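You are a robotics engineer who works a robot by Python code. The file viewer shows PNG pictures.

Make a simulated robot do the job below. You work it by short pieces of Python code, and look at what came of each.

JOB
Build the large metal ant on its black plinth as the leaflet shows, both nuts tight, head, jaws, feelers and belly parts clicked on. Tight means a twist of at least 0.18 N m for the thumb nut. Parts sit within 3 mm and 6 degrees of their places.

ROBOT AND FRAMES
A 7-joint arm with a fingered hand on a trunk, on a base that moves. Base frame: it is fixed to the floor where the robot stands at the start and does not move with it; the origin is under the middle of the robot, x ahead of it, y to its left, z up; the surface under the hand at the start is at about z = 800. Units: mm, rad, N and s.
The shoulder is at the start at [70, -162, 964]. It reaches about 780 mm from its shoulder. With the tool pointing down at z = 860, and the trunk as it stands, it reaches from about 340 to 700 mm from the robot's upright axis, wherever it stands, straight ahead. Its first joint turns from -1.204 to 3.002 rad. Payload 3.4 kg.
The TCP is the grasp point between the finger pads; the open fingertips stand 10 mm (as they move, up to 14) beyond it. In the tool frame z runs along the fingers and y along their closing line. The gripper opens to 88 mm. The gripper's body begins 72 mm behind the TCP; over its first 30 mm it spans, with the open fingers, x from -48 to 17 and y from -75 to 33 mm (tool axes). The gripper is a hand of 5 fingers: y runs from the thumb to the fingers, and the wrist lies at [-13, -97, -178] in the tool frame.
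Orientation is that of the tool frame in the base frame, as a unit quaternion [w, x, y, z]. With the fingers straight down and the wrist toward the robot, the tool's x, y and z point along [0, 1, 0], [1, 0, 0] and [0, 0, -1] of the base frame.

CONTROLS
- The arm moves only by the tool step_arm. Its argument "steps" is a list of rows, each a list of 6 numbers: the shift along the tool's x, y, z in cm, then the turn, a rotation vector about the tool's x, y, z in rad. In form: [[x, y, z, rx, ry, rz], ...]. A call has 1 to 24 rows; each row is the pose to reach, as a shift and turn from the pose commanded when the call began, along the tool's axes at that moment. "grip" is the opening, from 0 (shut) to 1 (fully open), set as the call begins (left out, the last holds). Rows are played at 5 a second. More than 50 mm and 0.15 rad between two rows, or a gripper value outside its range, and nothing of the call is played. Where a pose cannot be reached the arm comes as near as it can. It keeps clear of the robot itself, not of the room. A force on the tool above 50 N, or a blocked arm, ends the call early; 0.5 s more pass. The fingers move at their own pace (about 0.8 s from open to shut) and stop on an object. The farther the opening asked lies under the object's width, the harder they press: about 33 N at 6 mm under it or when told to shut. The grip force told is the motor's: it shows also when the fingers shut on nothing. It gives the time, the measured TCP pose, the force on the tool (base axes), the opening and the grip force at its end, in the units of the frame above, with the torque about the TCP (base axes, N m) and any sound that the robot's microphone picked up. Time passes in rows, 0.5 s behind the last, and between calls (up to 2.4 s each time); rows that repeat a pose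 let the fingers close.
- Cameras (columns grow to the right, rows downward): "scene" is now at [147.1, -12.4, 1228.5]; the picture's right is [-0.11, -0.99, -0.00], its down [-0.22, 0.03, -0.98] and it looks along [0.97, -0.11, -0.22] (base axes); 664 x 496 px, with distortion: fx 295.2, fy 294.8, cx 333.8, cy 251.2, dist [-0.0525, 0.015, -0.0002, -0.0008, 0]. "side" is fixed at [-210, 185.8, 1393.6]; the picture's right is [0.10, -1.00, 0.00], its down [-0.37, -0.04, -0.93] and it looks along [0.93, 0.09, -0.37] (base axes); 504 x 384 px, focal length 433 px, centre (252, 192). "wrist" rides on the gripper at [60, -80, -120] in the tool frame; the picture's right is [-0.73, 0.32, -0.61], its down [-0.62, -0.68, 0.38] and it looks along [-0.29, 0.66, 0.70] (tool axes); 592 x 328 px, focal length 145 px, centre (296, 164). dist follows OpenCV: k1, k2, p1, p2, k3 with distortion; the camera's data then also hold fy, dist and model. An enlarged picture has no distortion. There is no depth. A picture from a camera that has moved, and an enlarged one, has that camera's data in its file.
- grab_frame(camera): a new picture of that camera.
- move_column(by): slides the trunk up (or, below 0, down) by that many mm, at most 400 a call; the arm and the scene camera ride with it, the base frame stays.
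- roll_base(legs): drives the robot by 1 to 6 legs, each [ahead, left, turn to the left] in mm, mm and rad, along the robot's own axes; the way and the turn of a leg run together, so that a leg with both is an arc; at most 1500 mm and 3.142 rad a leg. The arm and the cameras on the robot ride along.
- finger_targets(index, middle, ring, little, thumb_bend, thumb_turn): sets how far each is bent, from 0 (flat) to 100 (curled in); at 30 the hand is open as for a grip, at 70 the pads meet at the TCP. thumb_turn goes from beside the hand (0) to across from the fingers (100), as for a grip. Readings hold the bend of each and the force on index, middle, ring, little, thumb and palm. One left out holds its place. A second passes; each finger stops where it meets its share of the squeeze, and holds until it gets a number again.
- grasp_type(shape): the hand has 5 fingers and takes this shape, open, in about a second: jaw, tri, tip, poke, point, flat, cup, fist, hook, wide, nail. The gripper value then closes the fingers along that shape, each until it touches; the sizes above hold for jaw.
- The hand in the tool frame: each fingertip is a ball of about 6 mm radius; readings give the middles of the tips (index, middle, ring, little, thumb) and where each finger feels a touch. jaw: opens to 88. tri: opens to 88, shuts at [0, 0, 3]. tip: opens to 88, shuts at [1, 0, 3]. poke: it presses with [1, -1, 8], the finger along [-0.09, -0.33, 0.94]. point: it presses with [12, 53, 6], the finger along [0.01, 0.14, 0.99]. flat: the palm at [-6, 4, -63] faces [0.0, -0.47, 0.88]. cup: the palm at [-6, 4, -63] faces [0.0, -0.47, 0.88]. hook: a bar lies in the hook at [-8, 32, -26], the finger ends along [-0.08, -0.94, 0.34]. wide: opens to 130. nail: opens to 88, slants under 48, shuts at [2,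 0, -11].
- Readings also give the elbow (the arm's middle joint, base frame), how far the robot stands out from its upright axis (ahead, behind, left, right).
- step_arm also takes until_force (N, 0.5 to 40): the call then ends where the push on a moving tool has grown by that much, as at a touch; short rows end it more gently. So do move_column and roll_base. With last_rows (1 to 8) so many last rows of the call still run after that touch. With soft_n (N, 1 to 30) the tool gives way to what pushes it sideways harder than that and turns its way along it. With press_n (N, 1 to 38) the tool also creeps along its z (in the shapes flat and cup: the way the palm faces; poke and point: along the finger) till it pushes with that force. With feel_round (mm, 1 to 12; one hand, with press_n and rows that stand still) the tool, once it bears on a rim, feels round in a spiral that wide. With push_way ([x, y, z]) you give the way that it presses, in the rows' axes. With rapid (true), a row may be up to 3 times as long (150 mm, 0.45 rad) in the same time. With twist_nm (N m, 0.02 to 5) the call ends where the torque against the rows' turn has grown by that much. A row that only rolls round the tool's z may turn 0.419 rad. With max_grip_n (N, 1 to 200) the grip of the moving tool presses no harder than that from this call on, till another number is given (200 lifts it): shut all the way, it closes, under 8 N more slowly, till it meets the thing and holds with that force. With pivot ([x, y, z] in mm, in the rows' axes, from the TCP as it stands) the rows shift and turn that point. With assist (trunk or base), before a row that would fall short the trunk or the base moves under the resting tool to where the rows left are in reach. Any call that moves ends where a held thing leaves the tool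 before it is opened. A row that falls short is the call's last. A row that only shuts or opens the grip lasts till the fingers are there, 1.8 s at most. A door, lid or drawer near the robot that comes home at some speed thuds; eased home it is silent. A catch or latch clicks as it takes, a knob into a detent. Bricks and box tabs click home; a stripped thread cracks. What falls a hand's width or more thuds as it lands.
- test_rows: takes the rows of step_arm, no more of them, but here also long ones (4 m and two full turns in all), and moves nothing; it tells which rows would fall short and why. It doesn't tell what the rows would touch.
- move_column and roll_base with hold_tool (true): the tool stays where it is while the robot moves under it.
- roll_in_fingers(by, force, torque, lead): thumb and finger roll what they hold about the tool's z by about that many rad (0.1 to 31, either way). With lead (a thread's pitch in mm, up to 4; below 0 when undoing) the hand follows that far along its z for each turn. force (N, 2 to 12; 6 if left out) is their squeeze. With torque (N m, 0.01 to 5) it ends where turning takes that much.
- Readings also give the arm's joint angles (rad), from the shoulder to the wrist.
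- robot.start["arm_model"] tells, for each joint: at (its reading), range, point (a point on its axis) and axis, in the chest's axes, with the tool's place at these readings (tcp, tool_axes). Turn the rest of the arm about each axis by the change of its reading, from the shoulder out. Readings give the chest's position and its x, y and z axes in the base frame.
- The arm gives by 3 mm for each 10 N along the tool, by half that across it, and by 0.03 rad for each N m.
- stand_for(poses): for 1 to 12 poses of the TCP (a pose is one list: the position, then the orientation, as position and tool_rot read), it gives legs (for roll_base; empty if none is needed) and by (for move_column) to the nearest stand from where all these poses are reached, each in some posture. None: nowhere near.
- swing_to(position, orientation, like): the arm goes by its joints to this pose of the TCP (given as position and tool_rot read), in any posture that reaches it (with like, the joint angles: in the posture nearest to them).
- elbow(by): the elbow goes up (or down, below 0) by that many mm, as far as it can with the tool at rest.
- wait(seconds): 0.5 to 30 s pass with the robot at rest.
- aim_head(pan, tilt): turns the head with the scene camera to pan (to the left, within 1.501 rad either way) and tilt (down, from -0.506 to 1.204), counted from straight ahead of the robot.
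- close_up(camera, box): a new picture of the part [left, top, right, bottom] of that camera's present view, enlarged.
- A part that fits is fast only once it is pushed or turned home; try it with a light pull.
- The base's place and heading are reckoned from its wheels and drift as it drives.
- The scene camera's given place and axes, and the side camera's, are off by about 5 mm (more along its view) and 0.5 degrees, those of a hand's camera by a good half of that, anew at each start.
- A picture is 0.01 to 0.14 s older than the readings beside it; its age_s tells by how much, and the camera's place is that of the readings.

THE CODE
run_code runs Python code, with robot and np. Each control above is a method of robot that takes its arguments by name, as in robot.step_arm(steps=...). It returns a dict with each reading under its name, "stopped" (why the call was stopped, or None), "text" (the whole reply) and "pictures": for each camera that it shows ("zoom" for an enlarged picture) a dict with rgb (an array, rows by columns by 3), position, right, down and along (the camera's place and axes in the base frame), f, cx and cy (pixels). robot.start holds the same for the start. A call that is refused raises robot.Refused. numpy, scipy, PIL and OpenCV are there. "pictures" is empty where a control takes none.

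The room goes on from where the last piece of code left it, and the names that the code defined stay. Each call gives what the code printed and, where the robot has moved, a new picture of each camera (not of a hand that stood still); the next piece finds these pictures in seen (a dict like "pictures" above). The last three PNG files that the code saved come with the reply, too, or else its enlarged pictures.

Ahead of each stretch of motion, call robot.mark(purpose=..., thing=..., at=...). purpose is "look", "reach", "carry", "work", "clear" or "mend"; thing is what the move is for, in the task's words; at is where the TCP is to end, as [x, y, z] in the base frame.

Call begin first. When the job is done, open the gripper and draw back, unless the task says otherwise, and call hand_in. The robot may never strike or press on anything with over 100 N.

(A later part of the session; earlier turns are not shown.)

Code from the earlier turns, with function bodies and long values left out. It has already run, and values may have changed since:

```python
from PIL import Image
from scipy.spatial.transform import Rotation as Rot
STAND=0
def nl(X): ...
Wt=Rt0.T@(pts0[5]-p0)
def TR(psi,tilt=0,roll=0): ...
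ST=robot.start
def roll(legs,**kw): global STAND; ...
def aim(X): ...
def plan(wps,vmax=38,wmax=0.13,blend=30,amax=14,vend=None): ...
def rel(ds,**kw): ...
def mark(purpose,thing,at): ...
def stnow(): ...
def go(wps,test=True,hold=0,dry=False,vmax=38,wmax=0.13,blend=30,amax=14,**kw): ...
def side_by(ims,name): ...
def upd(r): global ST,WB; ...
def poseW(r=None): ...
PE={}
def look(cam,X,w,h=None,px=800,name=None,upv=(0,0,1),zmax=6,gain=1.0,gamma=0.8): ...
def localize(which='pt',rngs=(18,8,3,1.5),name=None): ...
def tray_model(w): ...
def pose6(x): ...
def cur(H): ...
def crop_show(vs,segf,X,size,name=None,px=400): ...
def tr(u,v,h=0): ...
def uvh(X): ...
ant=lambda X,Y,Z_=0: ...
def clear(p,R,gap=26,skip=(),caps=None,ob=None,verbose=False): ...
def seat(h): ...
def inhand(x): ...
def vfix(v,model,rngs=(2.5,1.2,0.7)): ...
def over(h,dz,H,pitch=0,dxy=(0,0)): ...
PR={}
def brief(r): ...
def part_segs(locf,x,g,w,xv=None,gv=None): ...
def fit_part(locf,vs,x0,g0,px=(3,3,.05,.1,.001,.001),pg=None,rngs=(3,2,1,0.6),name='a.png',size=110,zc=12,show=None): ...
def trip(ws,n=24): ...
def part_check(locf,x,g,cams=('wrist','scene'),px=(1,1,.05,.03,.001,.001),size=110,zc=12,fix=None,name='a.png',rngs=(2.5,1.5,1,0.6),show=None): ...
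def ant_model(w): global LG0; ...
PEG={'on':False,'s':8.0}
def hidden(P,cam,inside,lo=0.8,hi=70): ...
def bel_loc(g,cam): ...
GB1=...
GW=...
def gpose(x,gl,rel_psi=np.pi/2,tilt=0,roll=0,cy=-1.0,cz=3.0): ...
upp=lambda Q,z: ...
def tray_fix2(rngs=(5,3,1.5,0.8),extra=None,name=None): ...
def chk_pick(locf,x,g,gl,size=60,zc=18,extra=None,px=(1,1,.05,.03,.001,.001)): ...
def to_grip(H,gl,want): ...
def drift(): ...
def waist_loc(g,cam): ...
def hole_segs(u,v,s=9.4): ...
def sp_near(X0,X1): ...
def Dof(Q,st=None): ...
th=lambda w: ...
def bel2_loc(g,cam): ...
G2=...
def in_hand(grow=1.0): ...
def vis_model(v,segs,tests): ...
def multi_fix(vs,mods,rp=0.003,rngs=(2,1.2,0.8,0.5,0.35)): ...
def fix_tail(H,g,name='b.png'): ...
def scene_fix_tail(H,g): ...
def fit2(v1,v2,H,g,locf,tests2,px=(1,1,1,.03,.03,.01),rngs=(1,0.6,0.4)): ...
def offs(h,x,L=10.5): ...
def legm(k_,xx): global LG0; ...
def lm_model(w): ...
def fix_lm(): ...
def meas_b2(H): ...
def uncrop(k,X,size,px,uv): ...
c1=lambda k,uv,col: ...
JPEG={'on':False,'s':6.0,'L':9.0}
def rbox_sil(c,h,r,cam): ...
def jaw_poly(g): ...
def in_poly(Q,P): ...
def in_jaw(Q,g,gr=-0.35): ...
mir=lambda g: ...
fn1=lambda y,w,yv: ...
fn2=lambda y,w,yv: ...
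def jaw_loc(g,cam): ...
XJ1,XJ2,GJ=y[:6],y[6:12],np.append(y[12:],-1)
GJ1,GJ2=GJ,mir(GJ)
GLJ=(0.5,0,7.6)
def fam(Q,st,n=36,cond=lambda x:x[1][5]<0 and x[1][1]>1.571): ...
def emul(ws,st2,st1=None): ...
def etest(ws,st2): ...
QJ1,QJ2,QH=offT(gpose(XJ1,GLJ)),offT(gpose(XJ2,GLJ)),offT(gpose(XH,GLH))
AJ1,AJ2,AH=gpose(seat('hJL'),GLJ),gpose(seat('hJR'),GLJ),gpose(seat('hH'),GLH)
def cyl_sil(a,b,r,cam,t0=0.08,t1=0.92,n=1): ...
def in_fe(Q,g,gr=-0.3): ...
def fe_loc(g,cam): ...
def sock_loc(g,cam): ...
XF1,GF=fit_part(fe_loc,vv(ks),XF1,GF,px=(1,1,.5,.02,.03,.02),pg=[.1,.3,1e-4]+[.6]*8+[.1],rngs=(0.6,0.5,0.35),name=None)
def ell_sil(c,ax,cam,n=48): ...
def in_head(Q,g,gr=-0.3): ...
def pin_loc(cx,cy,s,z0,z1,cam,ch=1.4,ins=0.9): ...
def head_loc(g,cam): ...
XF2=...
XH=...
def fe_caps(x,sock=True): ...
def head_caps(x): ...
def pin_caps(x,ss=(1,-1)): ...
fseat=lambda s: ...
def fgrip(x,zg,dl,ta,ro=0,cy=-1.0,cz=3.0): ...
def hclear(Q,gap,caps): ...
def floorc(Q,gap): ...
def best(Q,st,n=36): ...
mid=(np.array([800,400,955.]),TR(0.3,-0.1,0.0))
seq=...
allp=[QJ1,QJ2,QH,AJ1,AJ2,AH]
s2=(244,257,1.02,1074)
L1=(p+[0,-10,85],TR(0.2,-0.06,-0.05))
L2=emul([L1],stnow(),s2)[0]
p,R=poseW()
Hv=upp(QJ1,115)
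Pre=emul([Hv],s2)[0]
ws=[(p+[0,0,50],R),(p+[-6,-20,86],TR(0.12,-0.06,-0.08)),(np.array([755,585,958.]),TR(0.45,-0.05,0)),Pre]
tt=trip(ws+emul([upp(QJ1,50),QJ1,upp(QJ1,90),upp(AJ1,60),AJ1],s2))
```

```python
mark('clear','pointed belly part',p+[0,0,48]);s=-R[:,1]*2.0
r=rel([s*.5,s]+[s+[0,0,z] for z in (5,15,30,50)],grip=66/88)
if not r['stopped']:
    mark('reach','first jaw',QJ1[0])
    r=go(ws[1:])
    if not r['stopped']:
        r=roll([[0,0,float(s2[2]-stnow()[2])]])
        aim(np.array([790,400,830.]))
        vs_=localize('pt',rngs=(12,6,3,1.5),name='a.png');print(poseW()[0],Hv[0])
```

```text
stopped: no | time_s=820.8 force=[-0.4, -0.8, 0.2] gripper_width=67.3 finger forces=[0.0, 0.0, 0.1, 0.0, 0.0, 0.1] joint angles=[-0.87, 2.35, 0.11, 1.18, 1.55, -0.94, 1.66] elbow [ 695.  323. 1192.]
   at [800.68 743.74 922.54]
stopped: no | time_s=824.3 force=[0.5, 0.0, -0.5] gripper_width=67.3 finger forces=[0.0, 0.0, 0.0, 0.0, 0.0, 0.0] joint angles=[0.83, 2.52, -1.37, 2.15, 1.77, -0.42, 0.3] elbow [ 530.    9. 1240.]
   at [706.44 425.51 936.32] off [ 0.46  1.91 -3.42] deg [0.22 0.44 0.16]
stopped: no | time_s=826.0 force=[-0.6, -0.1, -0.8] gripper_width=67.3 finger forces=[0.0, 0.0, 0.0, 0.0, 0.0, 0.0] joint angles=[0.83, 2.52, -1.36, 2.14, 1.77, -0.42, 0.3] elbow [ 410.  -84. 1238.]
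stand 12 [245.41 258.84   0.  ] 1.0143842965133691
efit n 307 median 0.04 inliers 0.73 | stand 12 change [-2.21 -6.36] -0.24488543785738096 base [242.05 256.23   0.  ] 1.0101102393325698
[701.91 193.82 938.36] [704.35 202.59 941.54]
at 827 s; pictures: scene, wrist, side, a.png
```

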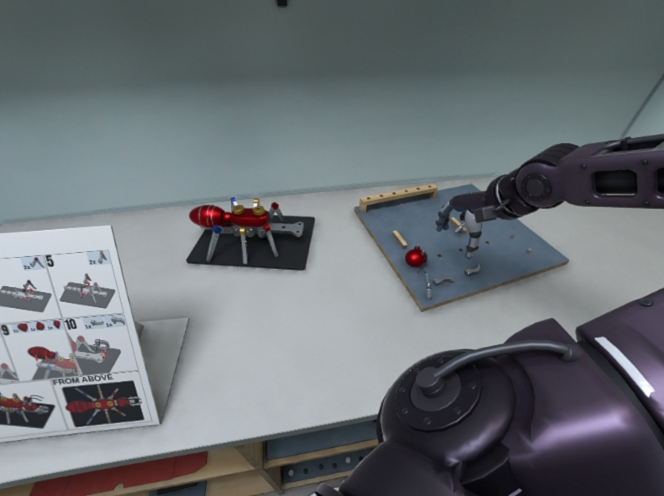

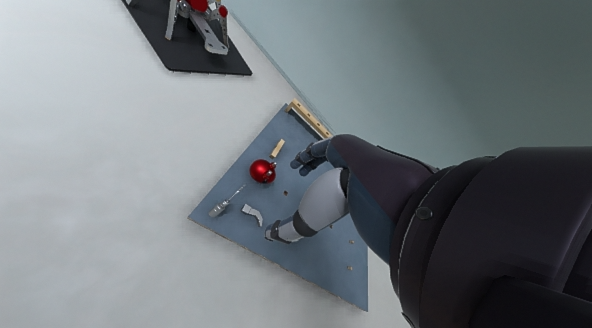

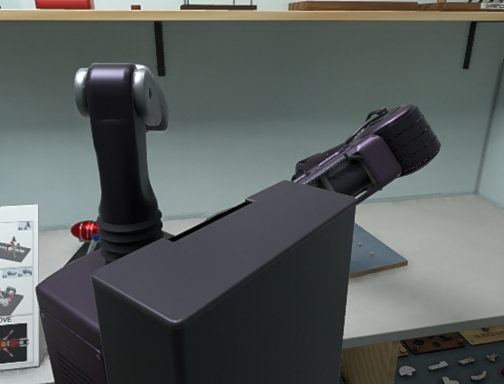

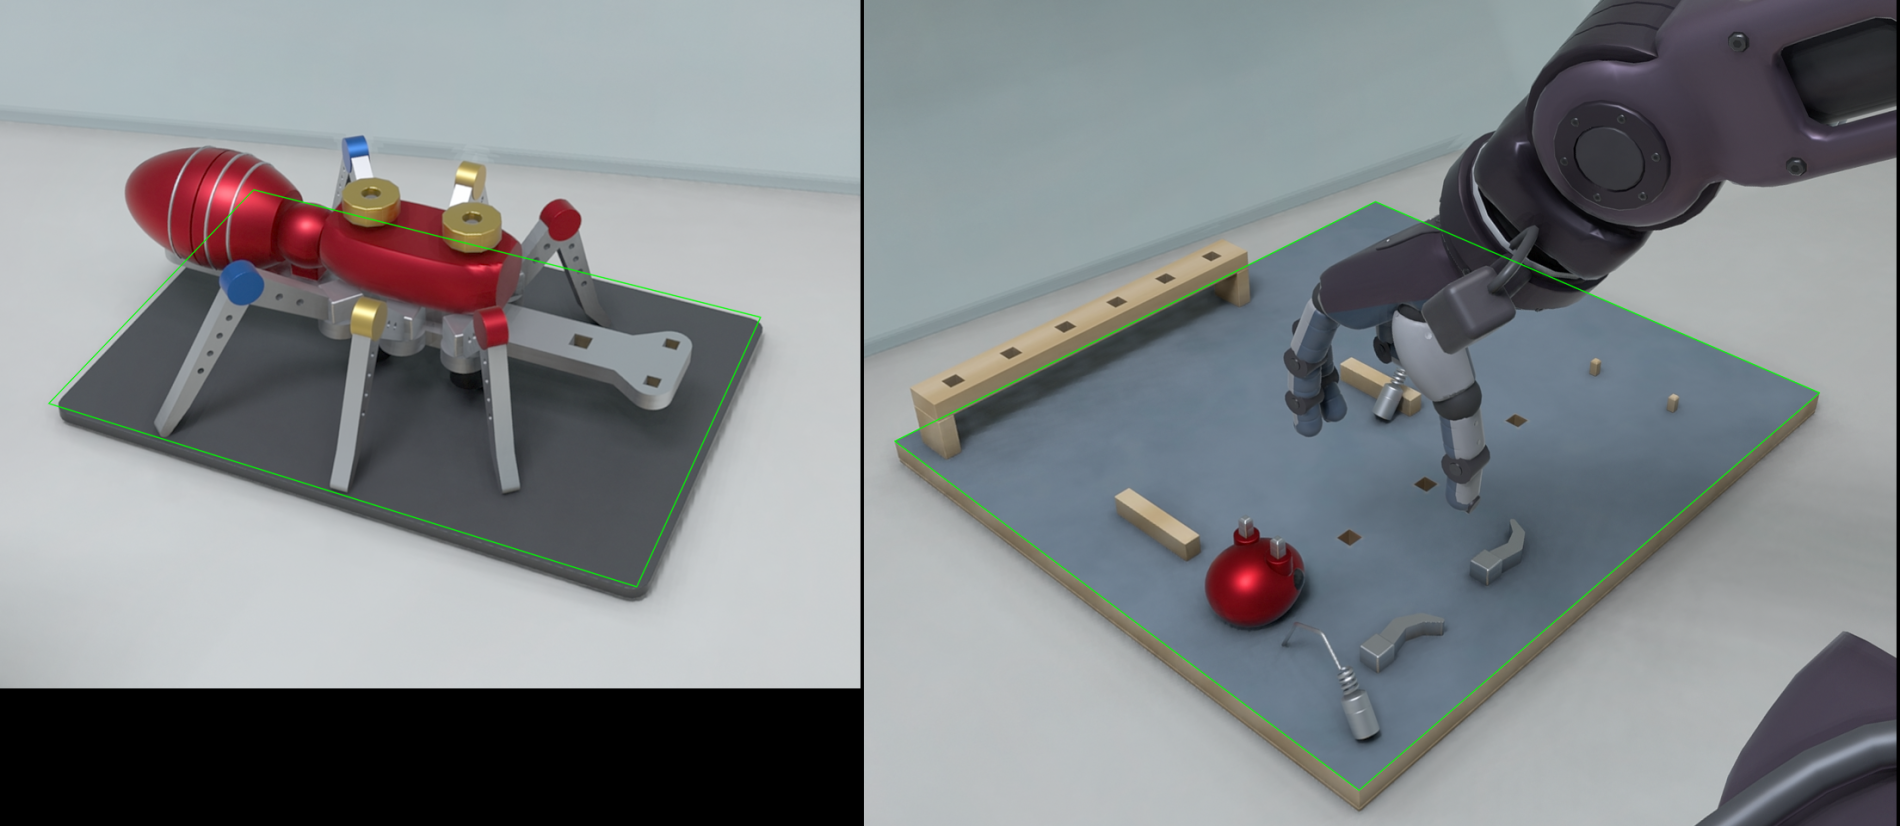

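```python
vs_=localize('p',rngs=(10,6,3,1.5))
PEG['on']=False
belly=lambda w:part_segs(waist_loc,seat('hb3'),GW,w)+part_segs(bel_loc,seat('hb2'),GB1,w)+part_segs(bel2_loc,seat('hb1'),G2,w)
v=look('scene',ant(0,0,10),340,220,px=1600,gamma=0.7);print(vfix(v,ant_model))
crop_show([v],lambda w:belly(w)+sp_near(60,125)(w),ant(-15,0,10),310,'b.png',px=1500)
tray_fix2(extra=th,rngs=(8,5,3,1.5,0.8));print(drift())
JPEG['on']=False
x,H,vs=part_check(jaw_loc,XJ1,GJ1,cams=('wrist',),px=(1,1,.05,.03,.001,.001),size=70,zc=6,rngs=(1.2,0.8,0.5));print(uvh(x[:3]))
```

```text
efit n 59 median 0.03 inliers 0.85 | stand 12 change [2.57 3.23] -0.0028472954674584987 base [245.46 258.61   0.  ] 1.0100605446518856
[ 0.58 -0.4 ]
efit n 252 median 0.05 inliers 0.98 | hand pose fix [-0.87 -4.54 -0.98] [-0.02  0.03 -0.05] (was [ 1.05 -0.33 -0.24] )
[-0.72 -4.56  0.  ]
efit n 148 median 0.02 inliers 0.96 | pose [700.68 198.12 815.94] [-63.64   0.11   0.11] shape 
in tool [  4.9   0.6 121.7] tips [[8.0, 39.3, 4.3], [-6.5, 38.9, 2.9], [0.4, -40.4, 3.4]]
[60.1  44.93  0.03]
at 827 s; pictures: b.png, a.png
```

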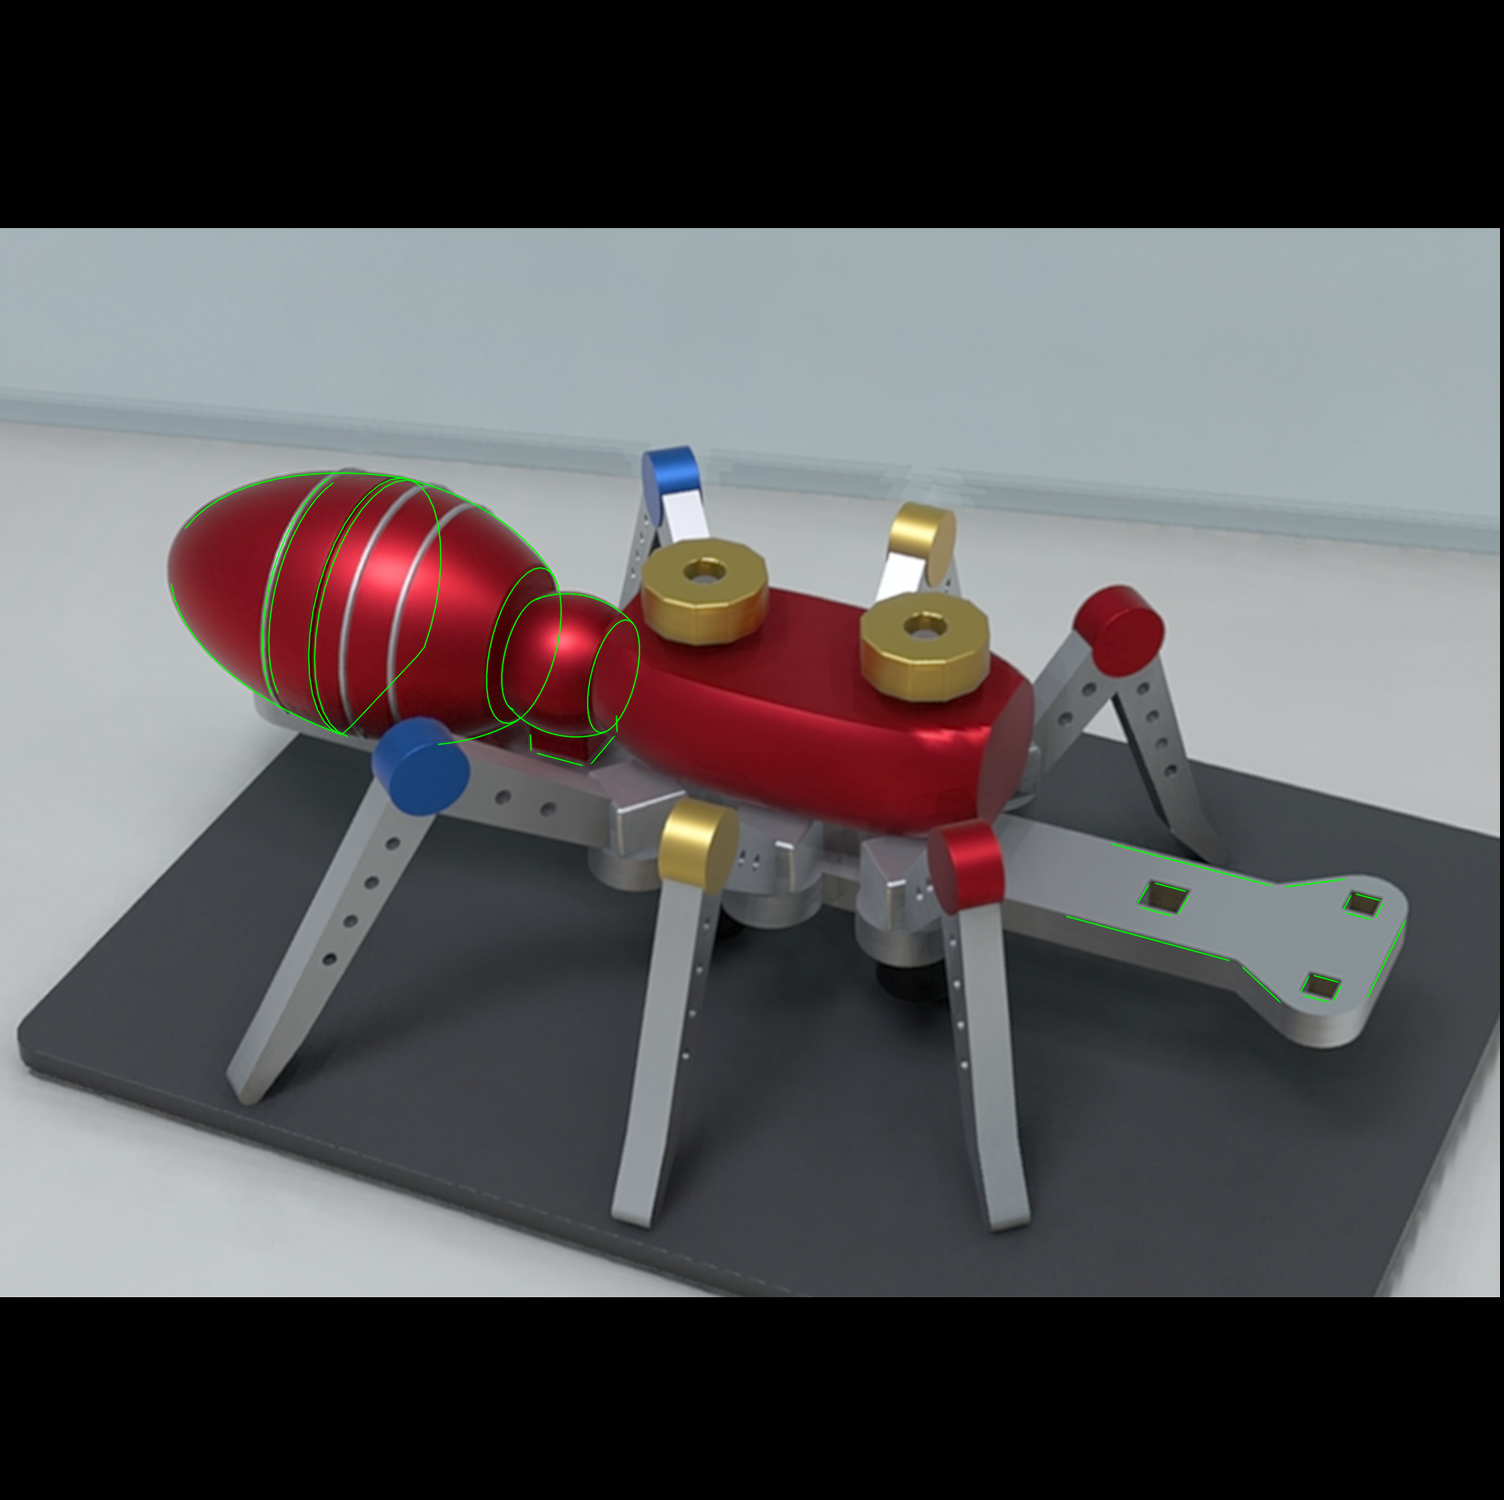

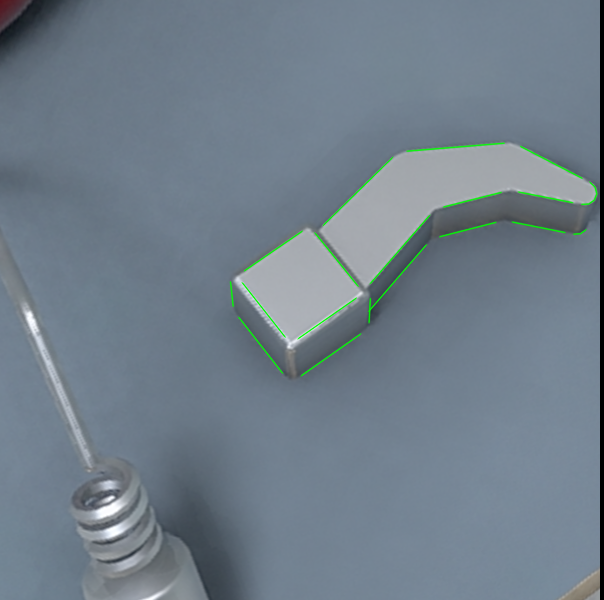

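```python
def jaw_caps(x,g):
    o,R_=pose6(x);s=-g[-1];f=lambda a,b,c:o+R_@[a,s*b,c]
    return [(f(-1,0,5.5),f(1,0,5.5),6.8),(f(6,0,4.6),f(19.3,3,4.6),5),(f(19.3,3,4.6),f(29.5,-2.3,4.6),4.8),(f(29.5,-2.3,4.6),f(34,-10,4.6),4.6)]
OBT={'head':head_caps(XH)+pin_caps(XH),'fe1':fe_caps(XF1),'fe2':fe_caps(XF2),'j1':jaw_caps(XJ1,GJ1),'j2':jaw_caps(XJ2,GJ2),'bars':[(tr(220.6,167,5),tr(220.6,215,5),6.3),(tr(60,170,5),tr(60,225,5),7)]}
def keepfix(fn):
    kk=tuple(np.round(ST['position'],0))+(STAND,);pe,pr=PE[kk].copy(),PR[kk].copy();r=upd(fn());brief(r)
    kk=tuple(np.round(ST['position'],0))+(STAND,);PE[kk],PR[kk]=pe,pr;return r
XJ1=x.copy();SHAPE='tip';Q=gpose(XJ1,GLJ);print([clear(*upp(Q,z),gap=34,ob=OBT,skip=('j1',),verbose=True) for z in (0,20,40)],clear(*upp(Q,80),gap=90,ob=OBT,verbose=True))
mark('reach','first jaw',Q[0])
r=keepfix(lambda:robot.grasp_type(shape='tip'))
r=go([upp(Q,60),upp(Q,3)],grip=22/88,vmax=24,blend=15)
x,H=chk_pick(jaw_loc,XJ1,GJ1,GLJ,size=50,zc=6,extra=th)
```

```text
[[(-0.5, 'floor'), (11.5, 'head'), (13.8, 'fe1')], [(17.6, 'head'), (18.8, 'fe1'), (19.5, 'floor')], [(24.9, 'fe1'), (25.4, 'head'), (39.5, 'floor')]] [(37.5, 'head'), (62.4, 'fe1'), (78.5, 'j1')]
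stopped: no | time_s=828.0 force=[-0.4, 0.7, -0.3] gripper_width=78.0 finger forces=[0.0, 0.0, 0.1, 0.0, 0.1, 0.0] joint angles=[0.83, 2.52, -1.36, 2.15, 1.77, -0.42, 0.3] elbow [ 408.  -85. 1238.]
stopped: no | time_s=830.9 force=[-1.5, 0.2, 0.3] gripper_width=20.5 finger forces=[3.3, 0.0, 0.1, 0.0, 3.5, 0.1] joint angles=[1.03, 2.31, -1.71, 2.14, 0.99, -0.37, 0.86] elbow [ 443. -113. 1166.]
   > touch: [[0.6, 6.4, 3.5], -, -, -, [0.9, -6.0, 2.6]]
   at [704.14 201.45 828.04] off [ 2.34  3.36 -1.5 ] deg [-0.07  0.31 -0.1 ]
efit n 198 median 0.08 inliers 0.93 | hand pose fix [-2.04 -2.87 -0.11] [-0.02 -0.13  0.01] (was [ 0.25  0.36 -0.96] )
efit n 64 median 0.08 inliers 0.81 | pose [700.46 198.65 815.94] [-61.85   0.11   0.11] shape 
in tool [ 1.1 -1.1 13. ] tips [[0.9, 9.2, 1.4], [-6.8, -3.3, -42.4], [0.6, -10.1, 0.9]]
grip point in tool [ 0.6 -1.1  5.4] [59.52 44.96  0.03]
at 831 s; pictures: scene, wrist, side, a.png
```

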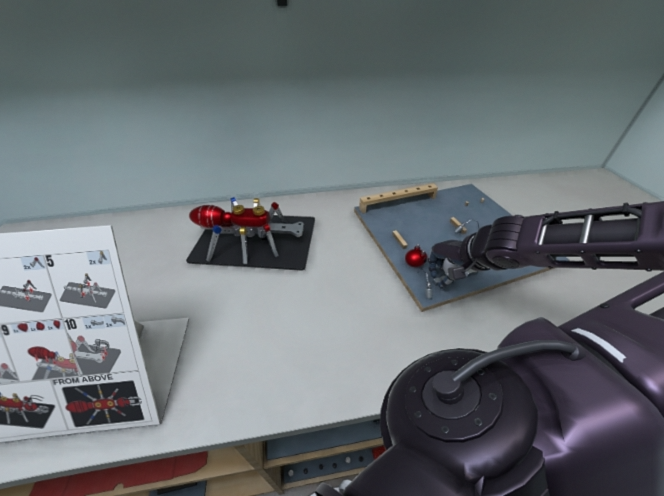

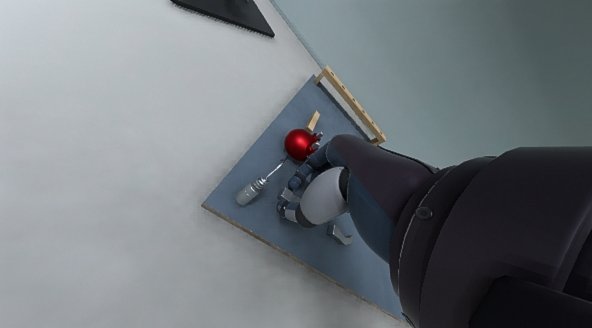

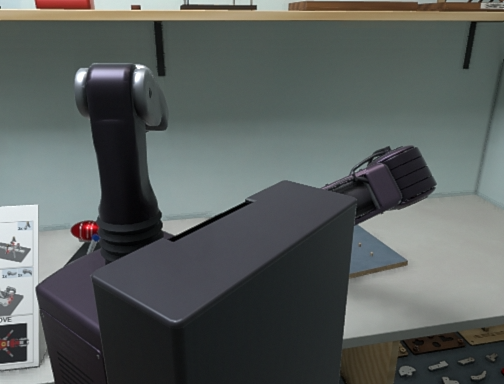

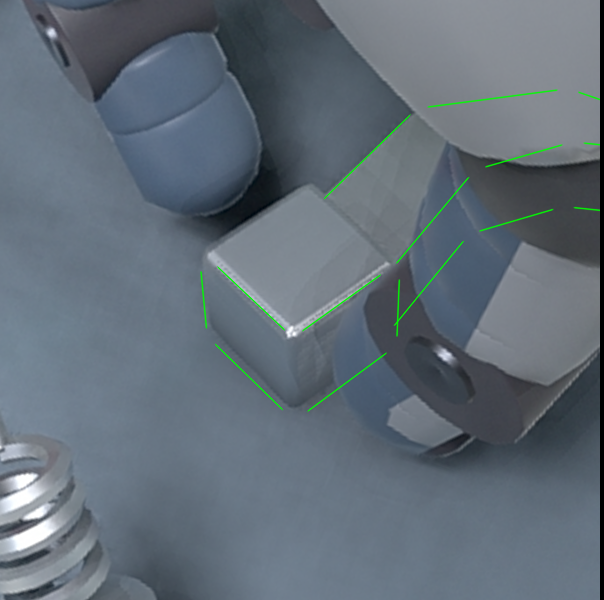

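```python
print(r['text'])
r=upd(robot.wait(0.5));brief(r);print(r['fingertips'],r['bend'],r['finger_force'])
def vis_loc(locf,tests_fn):
    """a part model without the edges that the hand hides"""
    cache={}
    def f(x):
        o,R_=pose6(x);tests=tests_fn()
        def loc(g,cam):
            sg,m=locf(g,cam);key=tuple(np.round(cam/3))
            if key not in cache:
                M=sg.mean(1)@R_.T+o;h=np.zeros(len(M),bool)
                for t in tests: h|=hidden(M,o+R_@cam,t,lo=0.5,hi=110)
                cache[key]=h
            return sg,m&~cache[key]
        return loc
    return f
def seen_loc(locf,x,grow=1.0,more=()): return vis_loc(locf,lambda:[in_hand(grow)]+list(more))(x)
x,H=chk_pick(seen_loc(jaw_loc,XJ1),XJ1,GJ1,GLJ,size=50,zc=6,extra=th)
```

```text
time_s: 830.9
position: [712.0, 180.2, 829.0]
tool_rot: [-0.001, 0.541, 0.841, -0.002]
force: [-1.5, 0.2, 0.3]
ft_torque: [0.02, 0.03, 0.0]
gripper_width: 20.5
finger_force: 0.1
shape: tip
bend: [70.0, 95.0, 96.0, 97.0, 62.0, 100.0]
finger forces: [3.3, 0.0, 0.1, 0.0, 3.5, 0.1]
fingertips: [[0.9, 9.2, 1.4], [-6.8, -3.3, -42.4], [-20.6, -4.5, -48.5], [-31.6, -7.6, -53.4], [0.6, -10.1, 0.9]]
touch: [[0.6, 6.4, 3.5], -, -, -, [0.9, -6.0, 2.6]]
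joint angles: [1.028, 2.309, -1.71, 2.142, 0.99, -0.37, 0.86]
elbow: [459.4, 7.4, 1166.2]
joints allow a turn about the tool's z of: [3.316, -0.175]
trunk travel left (down, up): [-559.0, 381.0]
robot x, y, heading: [172.0, 314.6, 0.979]
stands out: [261.0, 261.0, 261.0, 576.0]
chest position: [174.5, 308.6, 1073.5]
chest axes: [[0.558, 0.8298, 0.0009], [-0.8298, 0.558, 0.0025], [0.0016, -0.0021, 1.0]]
head pan, tilt: [-0.887, 0.754]
Traceback (most recent call last):
  File "code351", line 2, in <module>
    r=upd(robot.wait(0.5));brief(r);print(r['fingertips'],r['bend'],r['finger_force'])
          ~~~~~~~~~~^^^^^
TypeError: Robot.__getattr__.<locals>.call() takes 0 positional arguments but 1 was given
at 831 s; pictures: none, as the robot has not moved
```

```python
r=upd(robot.wait(seconds=0.5));brief(r);print(r['fingertips'],r['bend'],r['finger_force'])
def vis_loc(locf,tests_fn):
    cache={}
    def f(x):
        o,R_=pose6(x);tests=tests_fn()
        def loc(g,cam):
            sg,m=locf(g,cam);key=tuple(np.round(cam/8))
            if key not in cache:
                M=sg.mean(1)@R_.T+o;h=np.zeros(len(M),bool)
                for t in tests: h|=hidden(M,o+R_@cam,t,lo=0.5,hi=110)
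                cache[key]=h
            return sg,m&~cache[key]
        return loc
    return f
def seen_loc(locf,x,grow=0.5,more=()): return vis_loc(locf,lambda:[in_hand(grow)]+list(more))(x)
x,H=chk_pick(seen_loc(jaw_loc,XJ1),XJ1,GJ1,GLJ,size=50,zc=6,extra=th,px=(1,1,.05,.005,.001,.001))
```

```text
stopped: no | time_s=831.6 force=[-0.4, -0.3, -0.1] gripper_width=23.0 finger forces=[0.0, 0.0, 0.0, 0.0, 0.0, 0.0] joint angles=[1.03, 2.31, -1.71, 2.14, 0.99, -0.37, 0.86] elbow [ 443. -113. 1166.]
   > mean force: [0.01, -0.1, 0.1]
[[-0.2, 17.0, 3.2], [-7.7, -2.5, -39.5], [-20.8, -6.1, -46.2], [-30.5, -7.2, -52.1], [-0.2, -18.2, 2.2]] [59.0, 93.0, 95.0, 96.0, 60.0, 100.0] 0.0
efit n 198 median 0.09 inliers 0.94 | hand pose fix [-1.85 -2.88 -0.57] [ 0.   -0.15  0.01] (was [ 0.3   0.4  -1.16] )
efit n 34 median 0.14 inliers 0.71 | pose [700.43 198.61 815.94] [-63.6    0.1    0.11] shape 
in tool [ 1.2 -1.2 12.9] tips [[-0.2, 17.0, 3.2], [-7.7, -2.5, -39.5], [-0.2, -18.2, 2.2]]
grip point in tool [ 0.7 -1.2  5.3] [59.55 44.92  0.03]
at 832 s; pictures: scene, wrist, side, a.png
```

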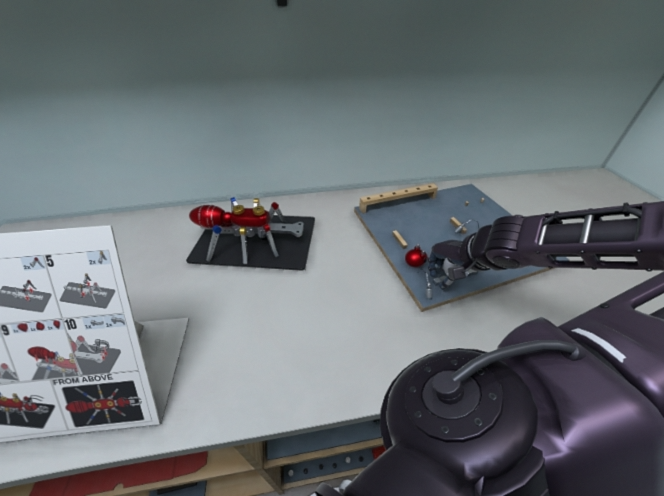

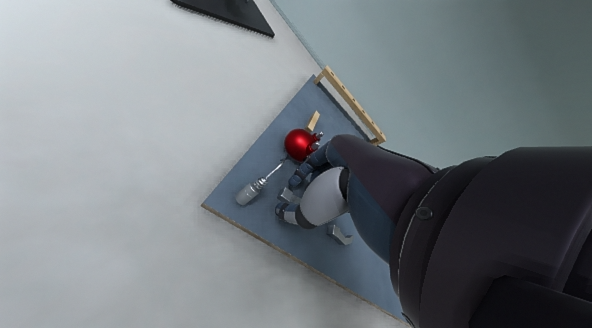

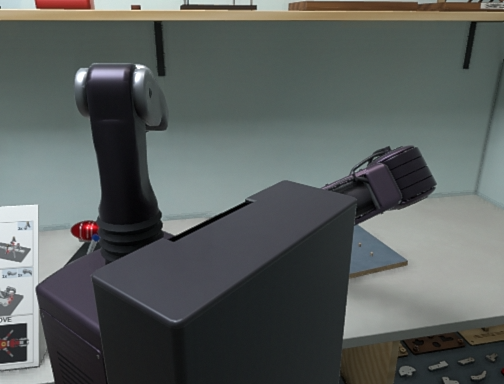

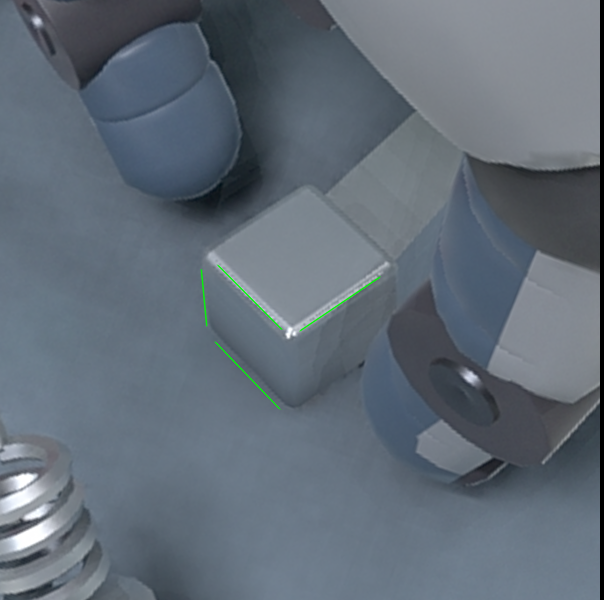

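```python
XJ1=x.copy();d=to_grip(H,GLJ,(0.2,-0.7,3.4));print(d)
r=rel([d,d,d,d],grip=0,max_grip_n=7);print(r['fingertips'])
if min(r['finger forces'][4],r['finger forces'][0])<5: r=rel([[0,0,0]]*2,grip=0,max_grip_n=7);print(r['fingertips'])
JPEG['top']=True
x,H=chk_pick(seen_loc(jaw_loc,XJ1,-2.5),XJ1,GJ1,GLJ,size=50,zc=6,extra=th,px=(1,1,.2,.02,.01,.01))
```

```text
[-0.67  0.24 -1.89]
stopped: no | time_s=832.8 force=[0.4, -0.1, 0.2] gripper_width=9.2 finger forces=[6.9, 0.0, 0.0, 0.1, 6.0, 0.1] joint angles=[1.04, 2.31, -1.72, 2.15, 0.98, -0.37, 0.86] elbow [ 443. -114. 1167.]
   > mean force: [0.12, 0.08, 0.08]
   > touch: [[0.6, 6.8, 3.3], -, -, -, [0.3, -5.8, 1.4]]
   at [702.8  202.04 827.61]
[[0.9, 8.7, 2.7], [-6.4, -2.4, -42.6], [-21.2, -5.8, -48.5], [-29.9, -7.1, -54.0], [0.7, -10.8, 1.3]]
efit n 194 median 0.10 inliers 0.94 | hand pose fix [-1.03 -4.5   0.1 ] [ 0.03 -0.08 -0.05] (was [ 1.14 -0.11  0.31] )
efit n 23 median 0.14 inliers 0.83 | pose [699.4 198.  815.9] [-62.47  -0.51   0.04] shape 
in tool [ 1.  -1.  11.5] tips [[0.9, 8.7, 2.7], [-6.4, -2.4, -42.6], [0.7, -10.8, 1.3]]
grip point in tool [ 0.5 -1.   3.9] [59.64 43.73 -0.02]
at 833 s; pictures: scene, wrist, side, a.png
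```

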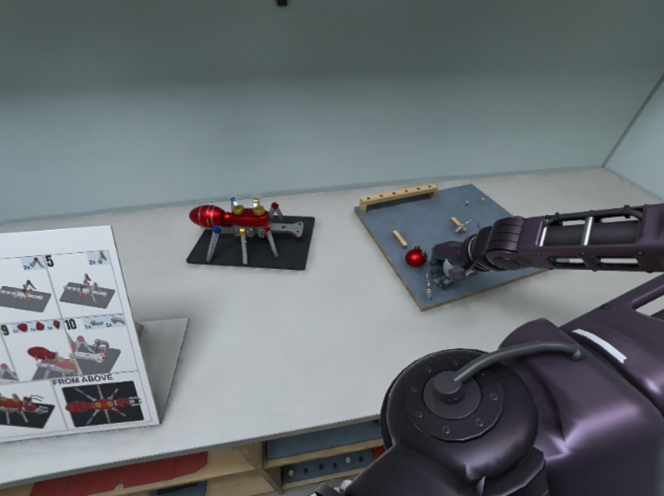

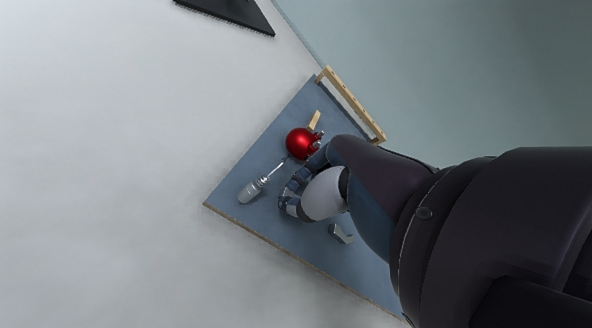

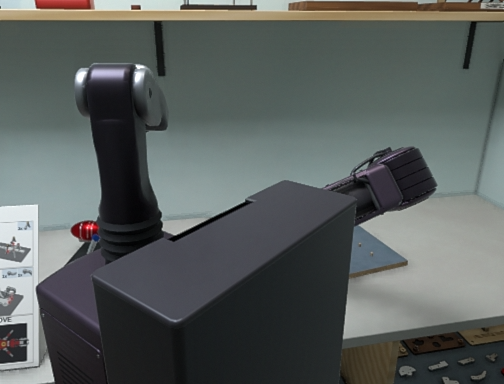

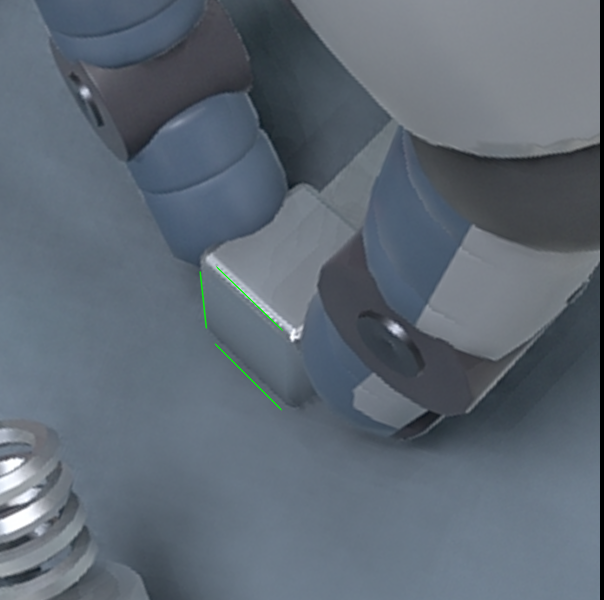

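```python
H1=H;mark('carry','first jaw',over('hJL',0,H1)[0])
r=rel([[0,0,z] for z in (2,6,13,22,30,30)]);print(r['fingertips'])
tray_fix2(extra=th);x=cur(H1);JPEG['on']=True
v1=look('wrist',x[:3]+[0,0,0],70,70,px=900,gamma=0.7);v2=look('scene',x[:3],200,160,px=1400,gamma=0.7)
a=crop_show([v1,v2],lambda w:[],x[:3]+[0,0,0],60,px=900);Image.fromarray(a).save('a.png')
crop_show([v1,v2],lambda w:part_segs(jaw_loc,x,GJ1,w)+hole_segs(60,45,7.4),x[:3]+[0,0,-8],70,'b.png',px=900)
```

```text
stopped: no | time_s=834.4 force=[-0.3, 0.1, -0.8] gripper_width=6.7 finger forces=[6.9, 0.0, 0.0, 0.1, 6.9, 0.0] joint angles=[0.9, 2.36, -1.59, 2.17, 1.13, -0.33, 0.8] elbow [ 441. -102. 1198.]
   > touch: [[1.3, 6.3, 3.7], -, -, -, [1.3, -6.2, 3.2]]
   at [703.75 203.14 857.76]
[[1.2, 8.7, 4.3], [-7.9, -0.4, -49.3], [-21.0, -3.4, -54.6], [-29.8, -5.4, -59.2], [1.0, -10.6, 3.2]]
efit n 213 median 0.06 inliers 0.95 | hand pose fix [-2.47 -4.86 -0.19] [ 0.09 -0.05 -0.03] (was [ 0.52 -0.74 -0.14] )
at 834 s; pictures: scene, wrist, side, a.png, b.png
```

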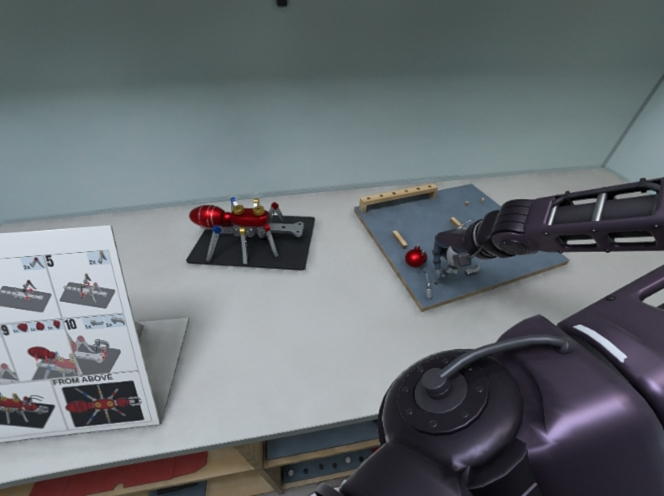

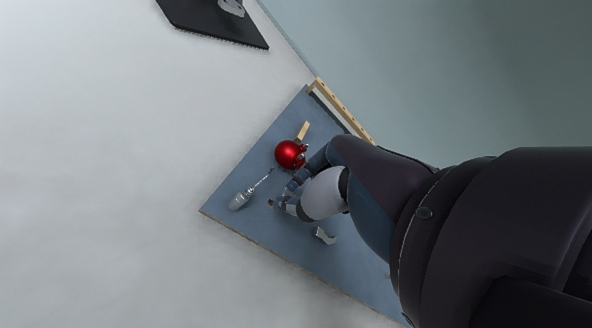

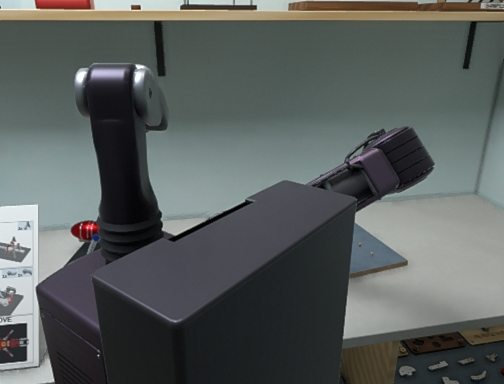

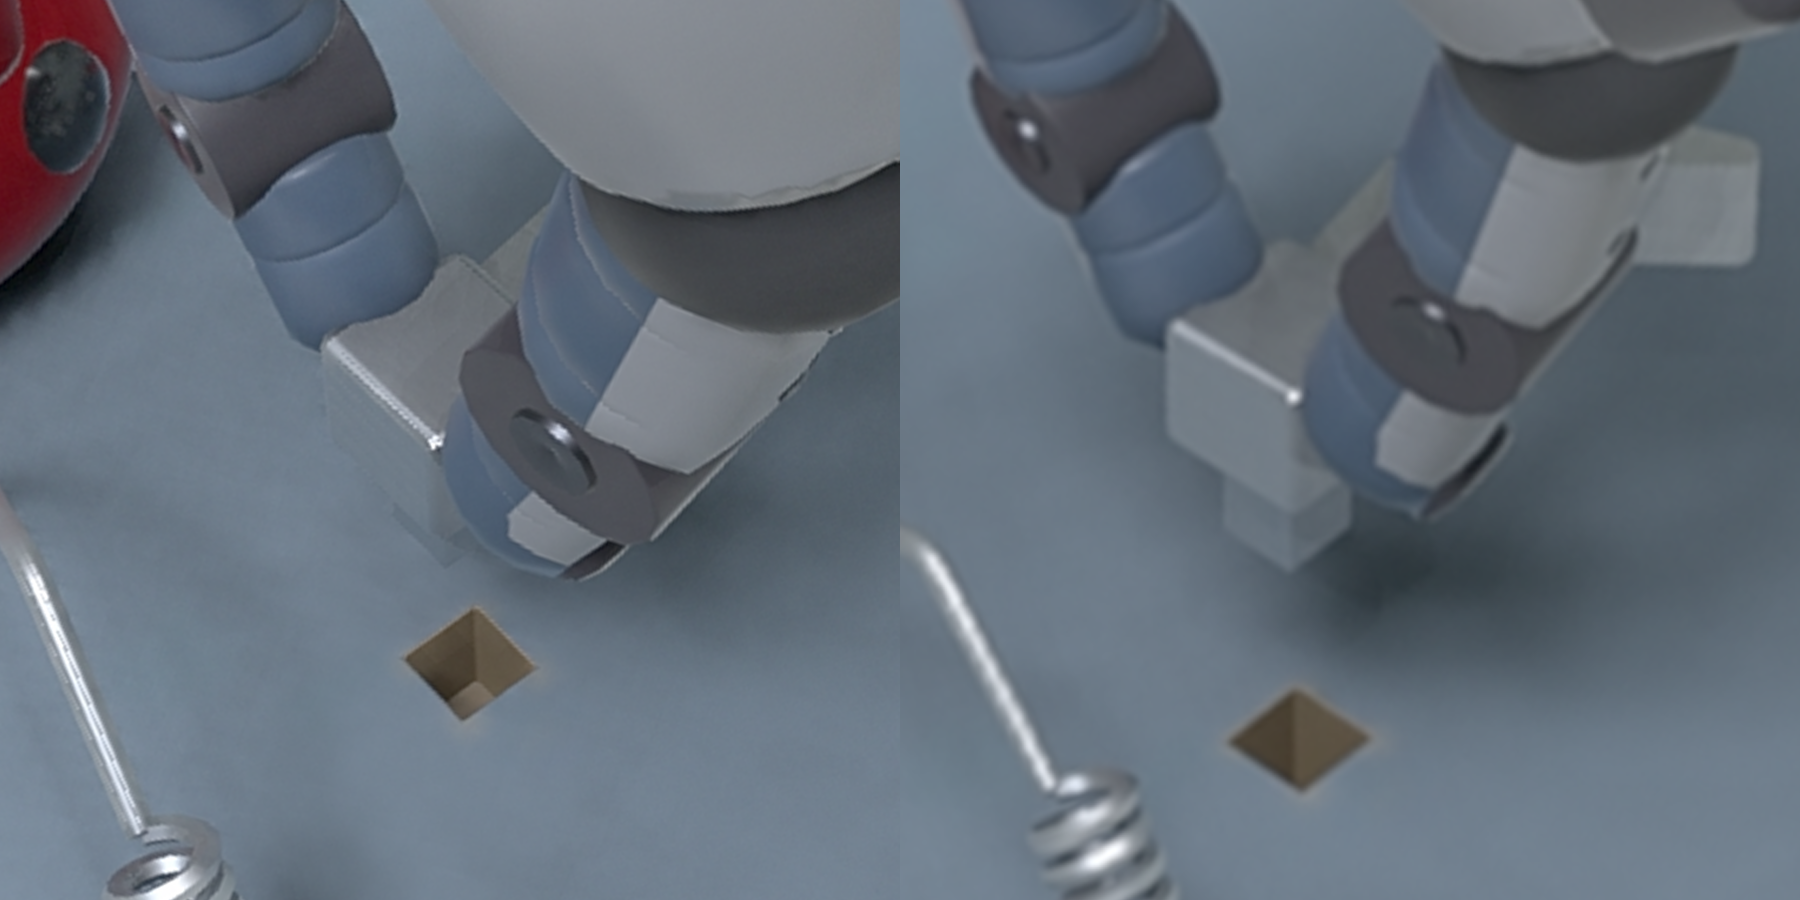

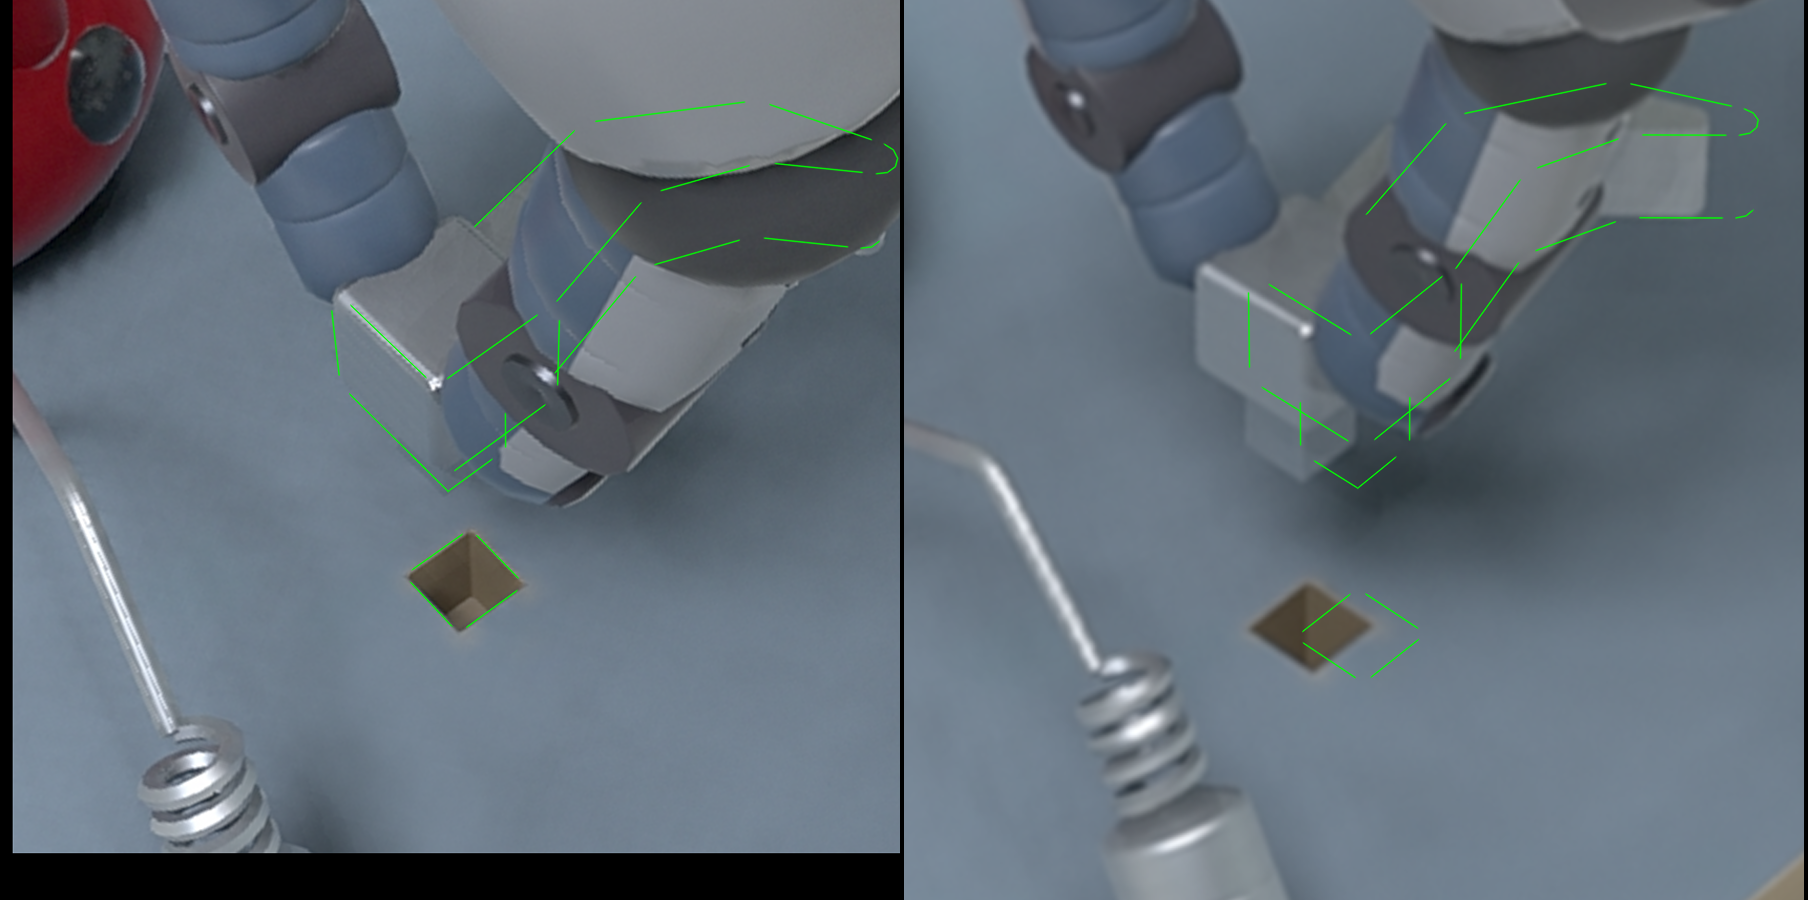

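```python
v3=look('scene',tr(130,110,5),420,330,px=1700,gamma=0.7);th2=lambda w:th(w)+hole_segs(60,45,7.4)
print(vfix(v3,lambda w:tray_model(w)+th2(w),rngs=(8,5,2.5,1.2,0.7)))
print(vfix(v2,lambda w:hole_segs(60,45,7.4)+hole_segs(115,115.2,9.3),rngs=(6,4,2.5,1.2,0.7)))
JPEG['top']=False;loc=seen_loc(jaw_loc,x,-1.5)
y,_=fit_part(loc,[v2],x,GJ1,px=(1,1,1,.03,.03,.03),rngs=(1.2,0.8,0.5,0.35),name=None)
a=crop_show([v2],lambda w:part_segs(loc,y,GJ1,w)+th2(w),y[:3]+[0,0,0],55,px=900);b=crop_show([v2],lambda w:part_segs(loc,y,GJ1,w),y[:3]+[0,0,-4],20,px=900)
side_by([a,np.clip((b.astype(float)-90)*3,0,255).astype(np.uint8)],'a.png');print(inhand(y)[0],H1[0],np.degrees(Rot.from_matrix(H1[1].T@inhand(y)[1]).as_rotvec()))
```

```text
[-0.33  3.15]
[-0.66  4.28]
efit n 21 median 0.04 inliers 1.00 | pose [699.58 199.82 846.13] [-63.    -0.2    0.27] shape 
[ 1.38 -0.73 11.59] [ 0.98 -1.   11.5 ] [ 0.23  0.33 -0.55]
at 834 s; pictures: a.png
```

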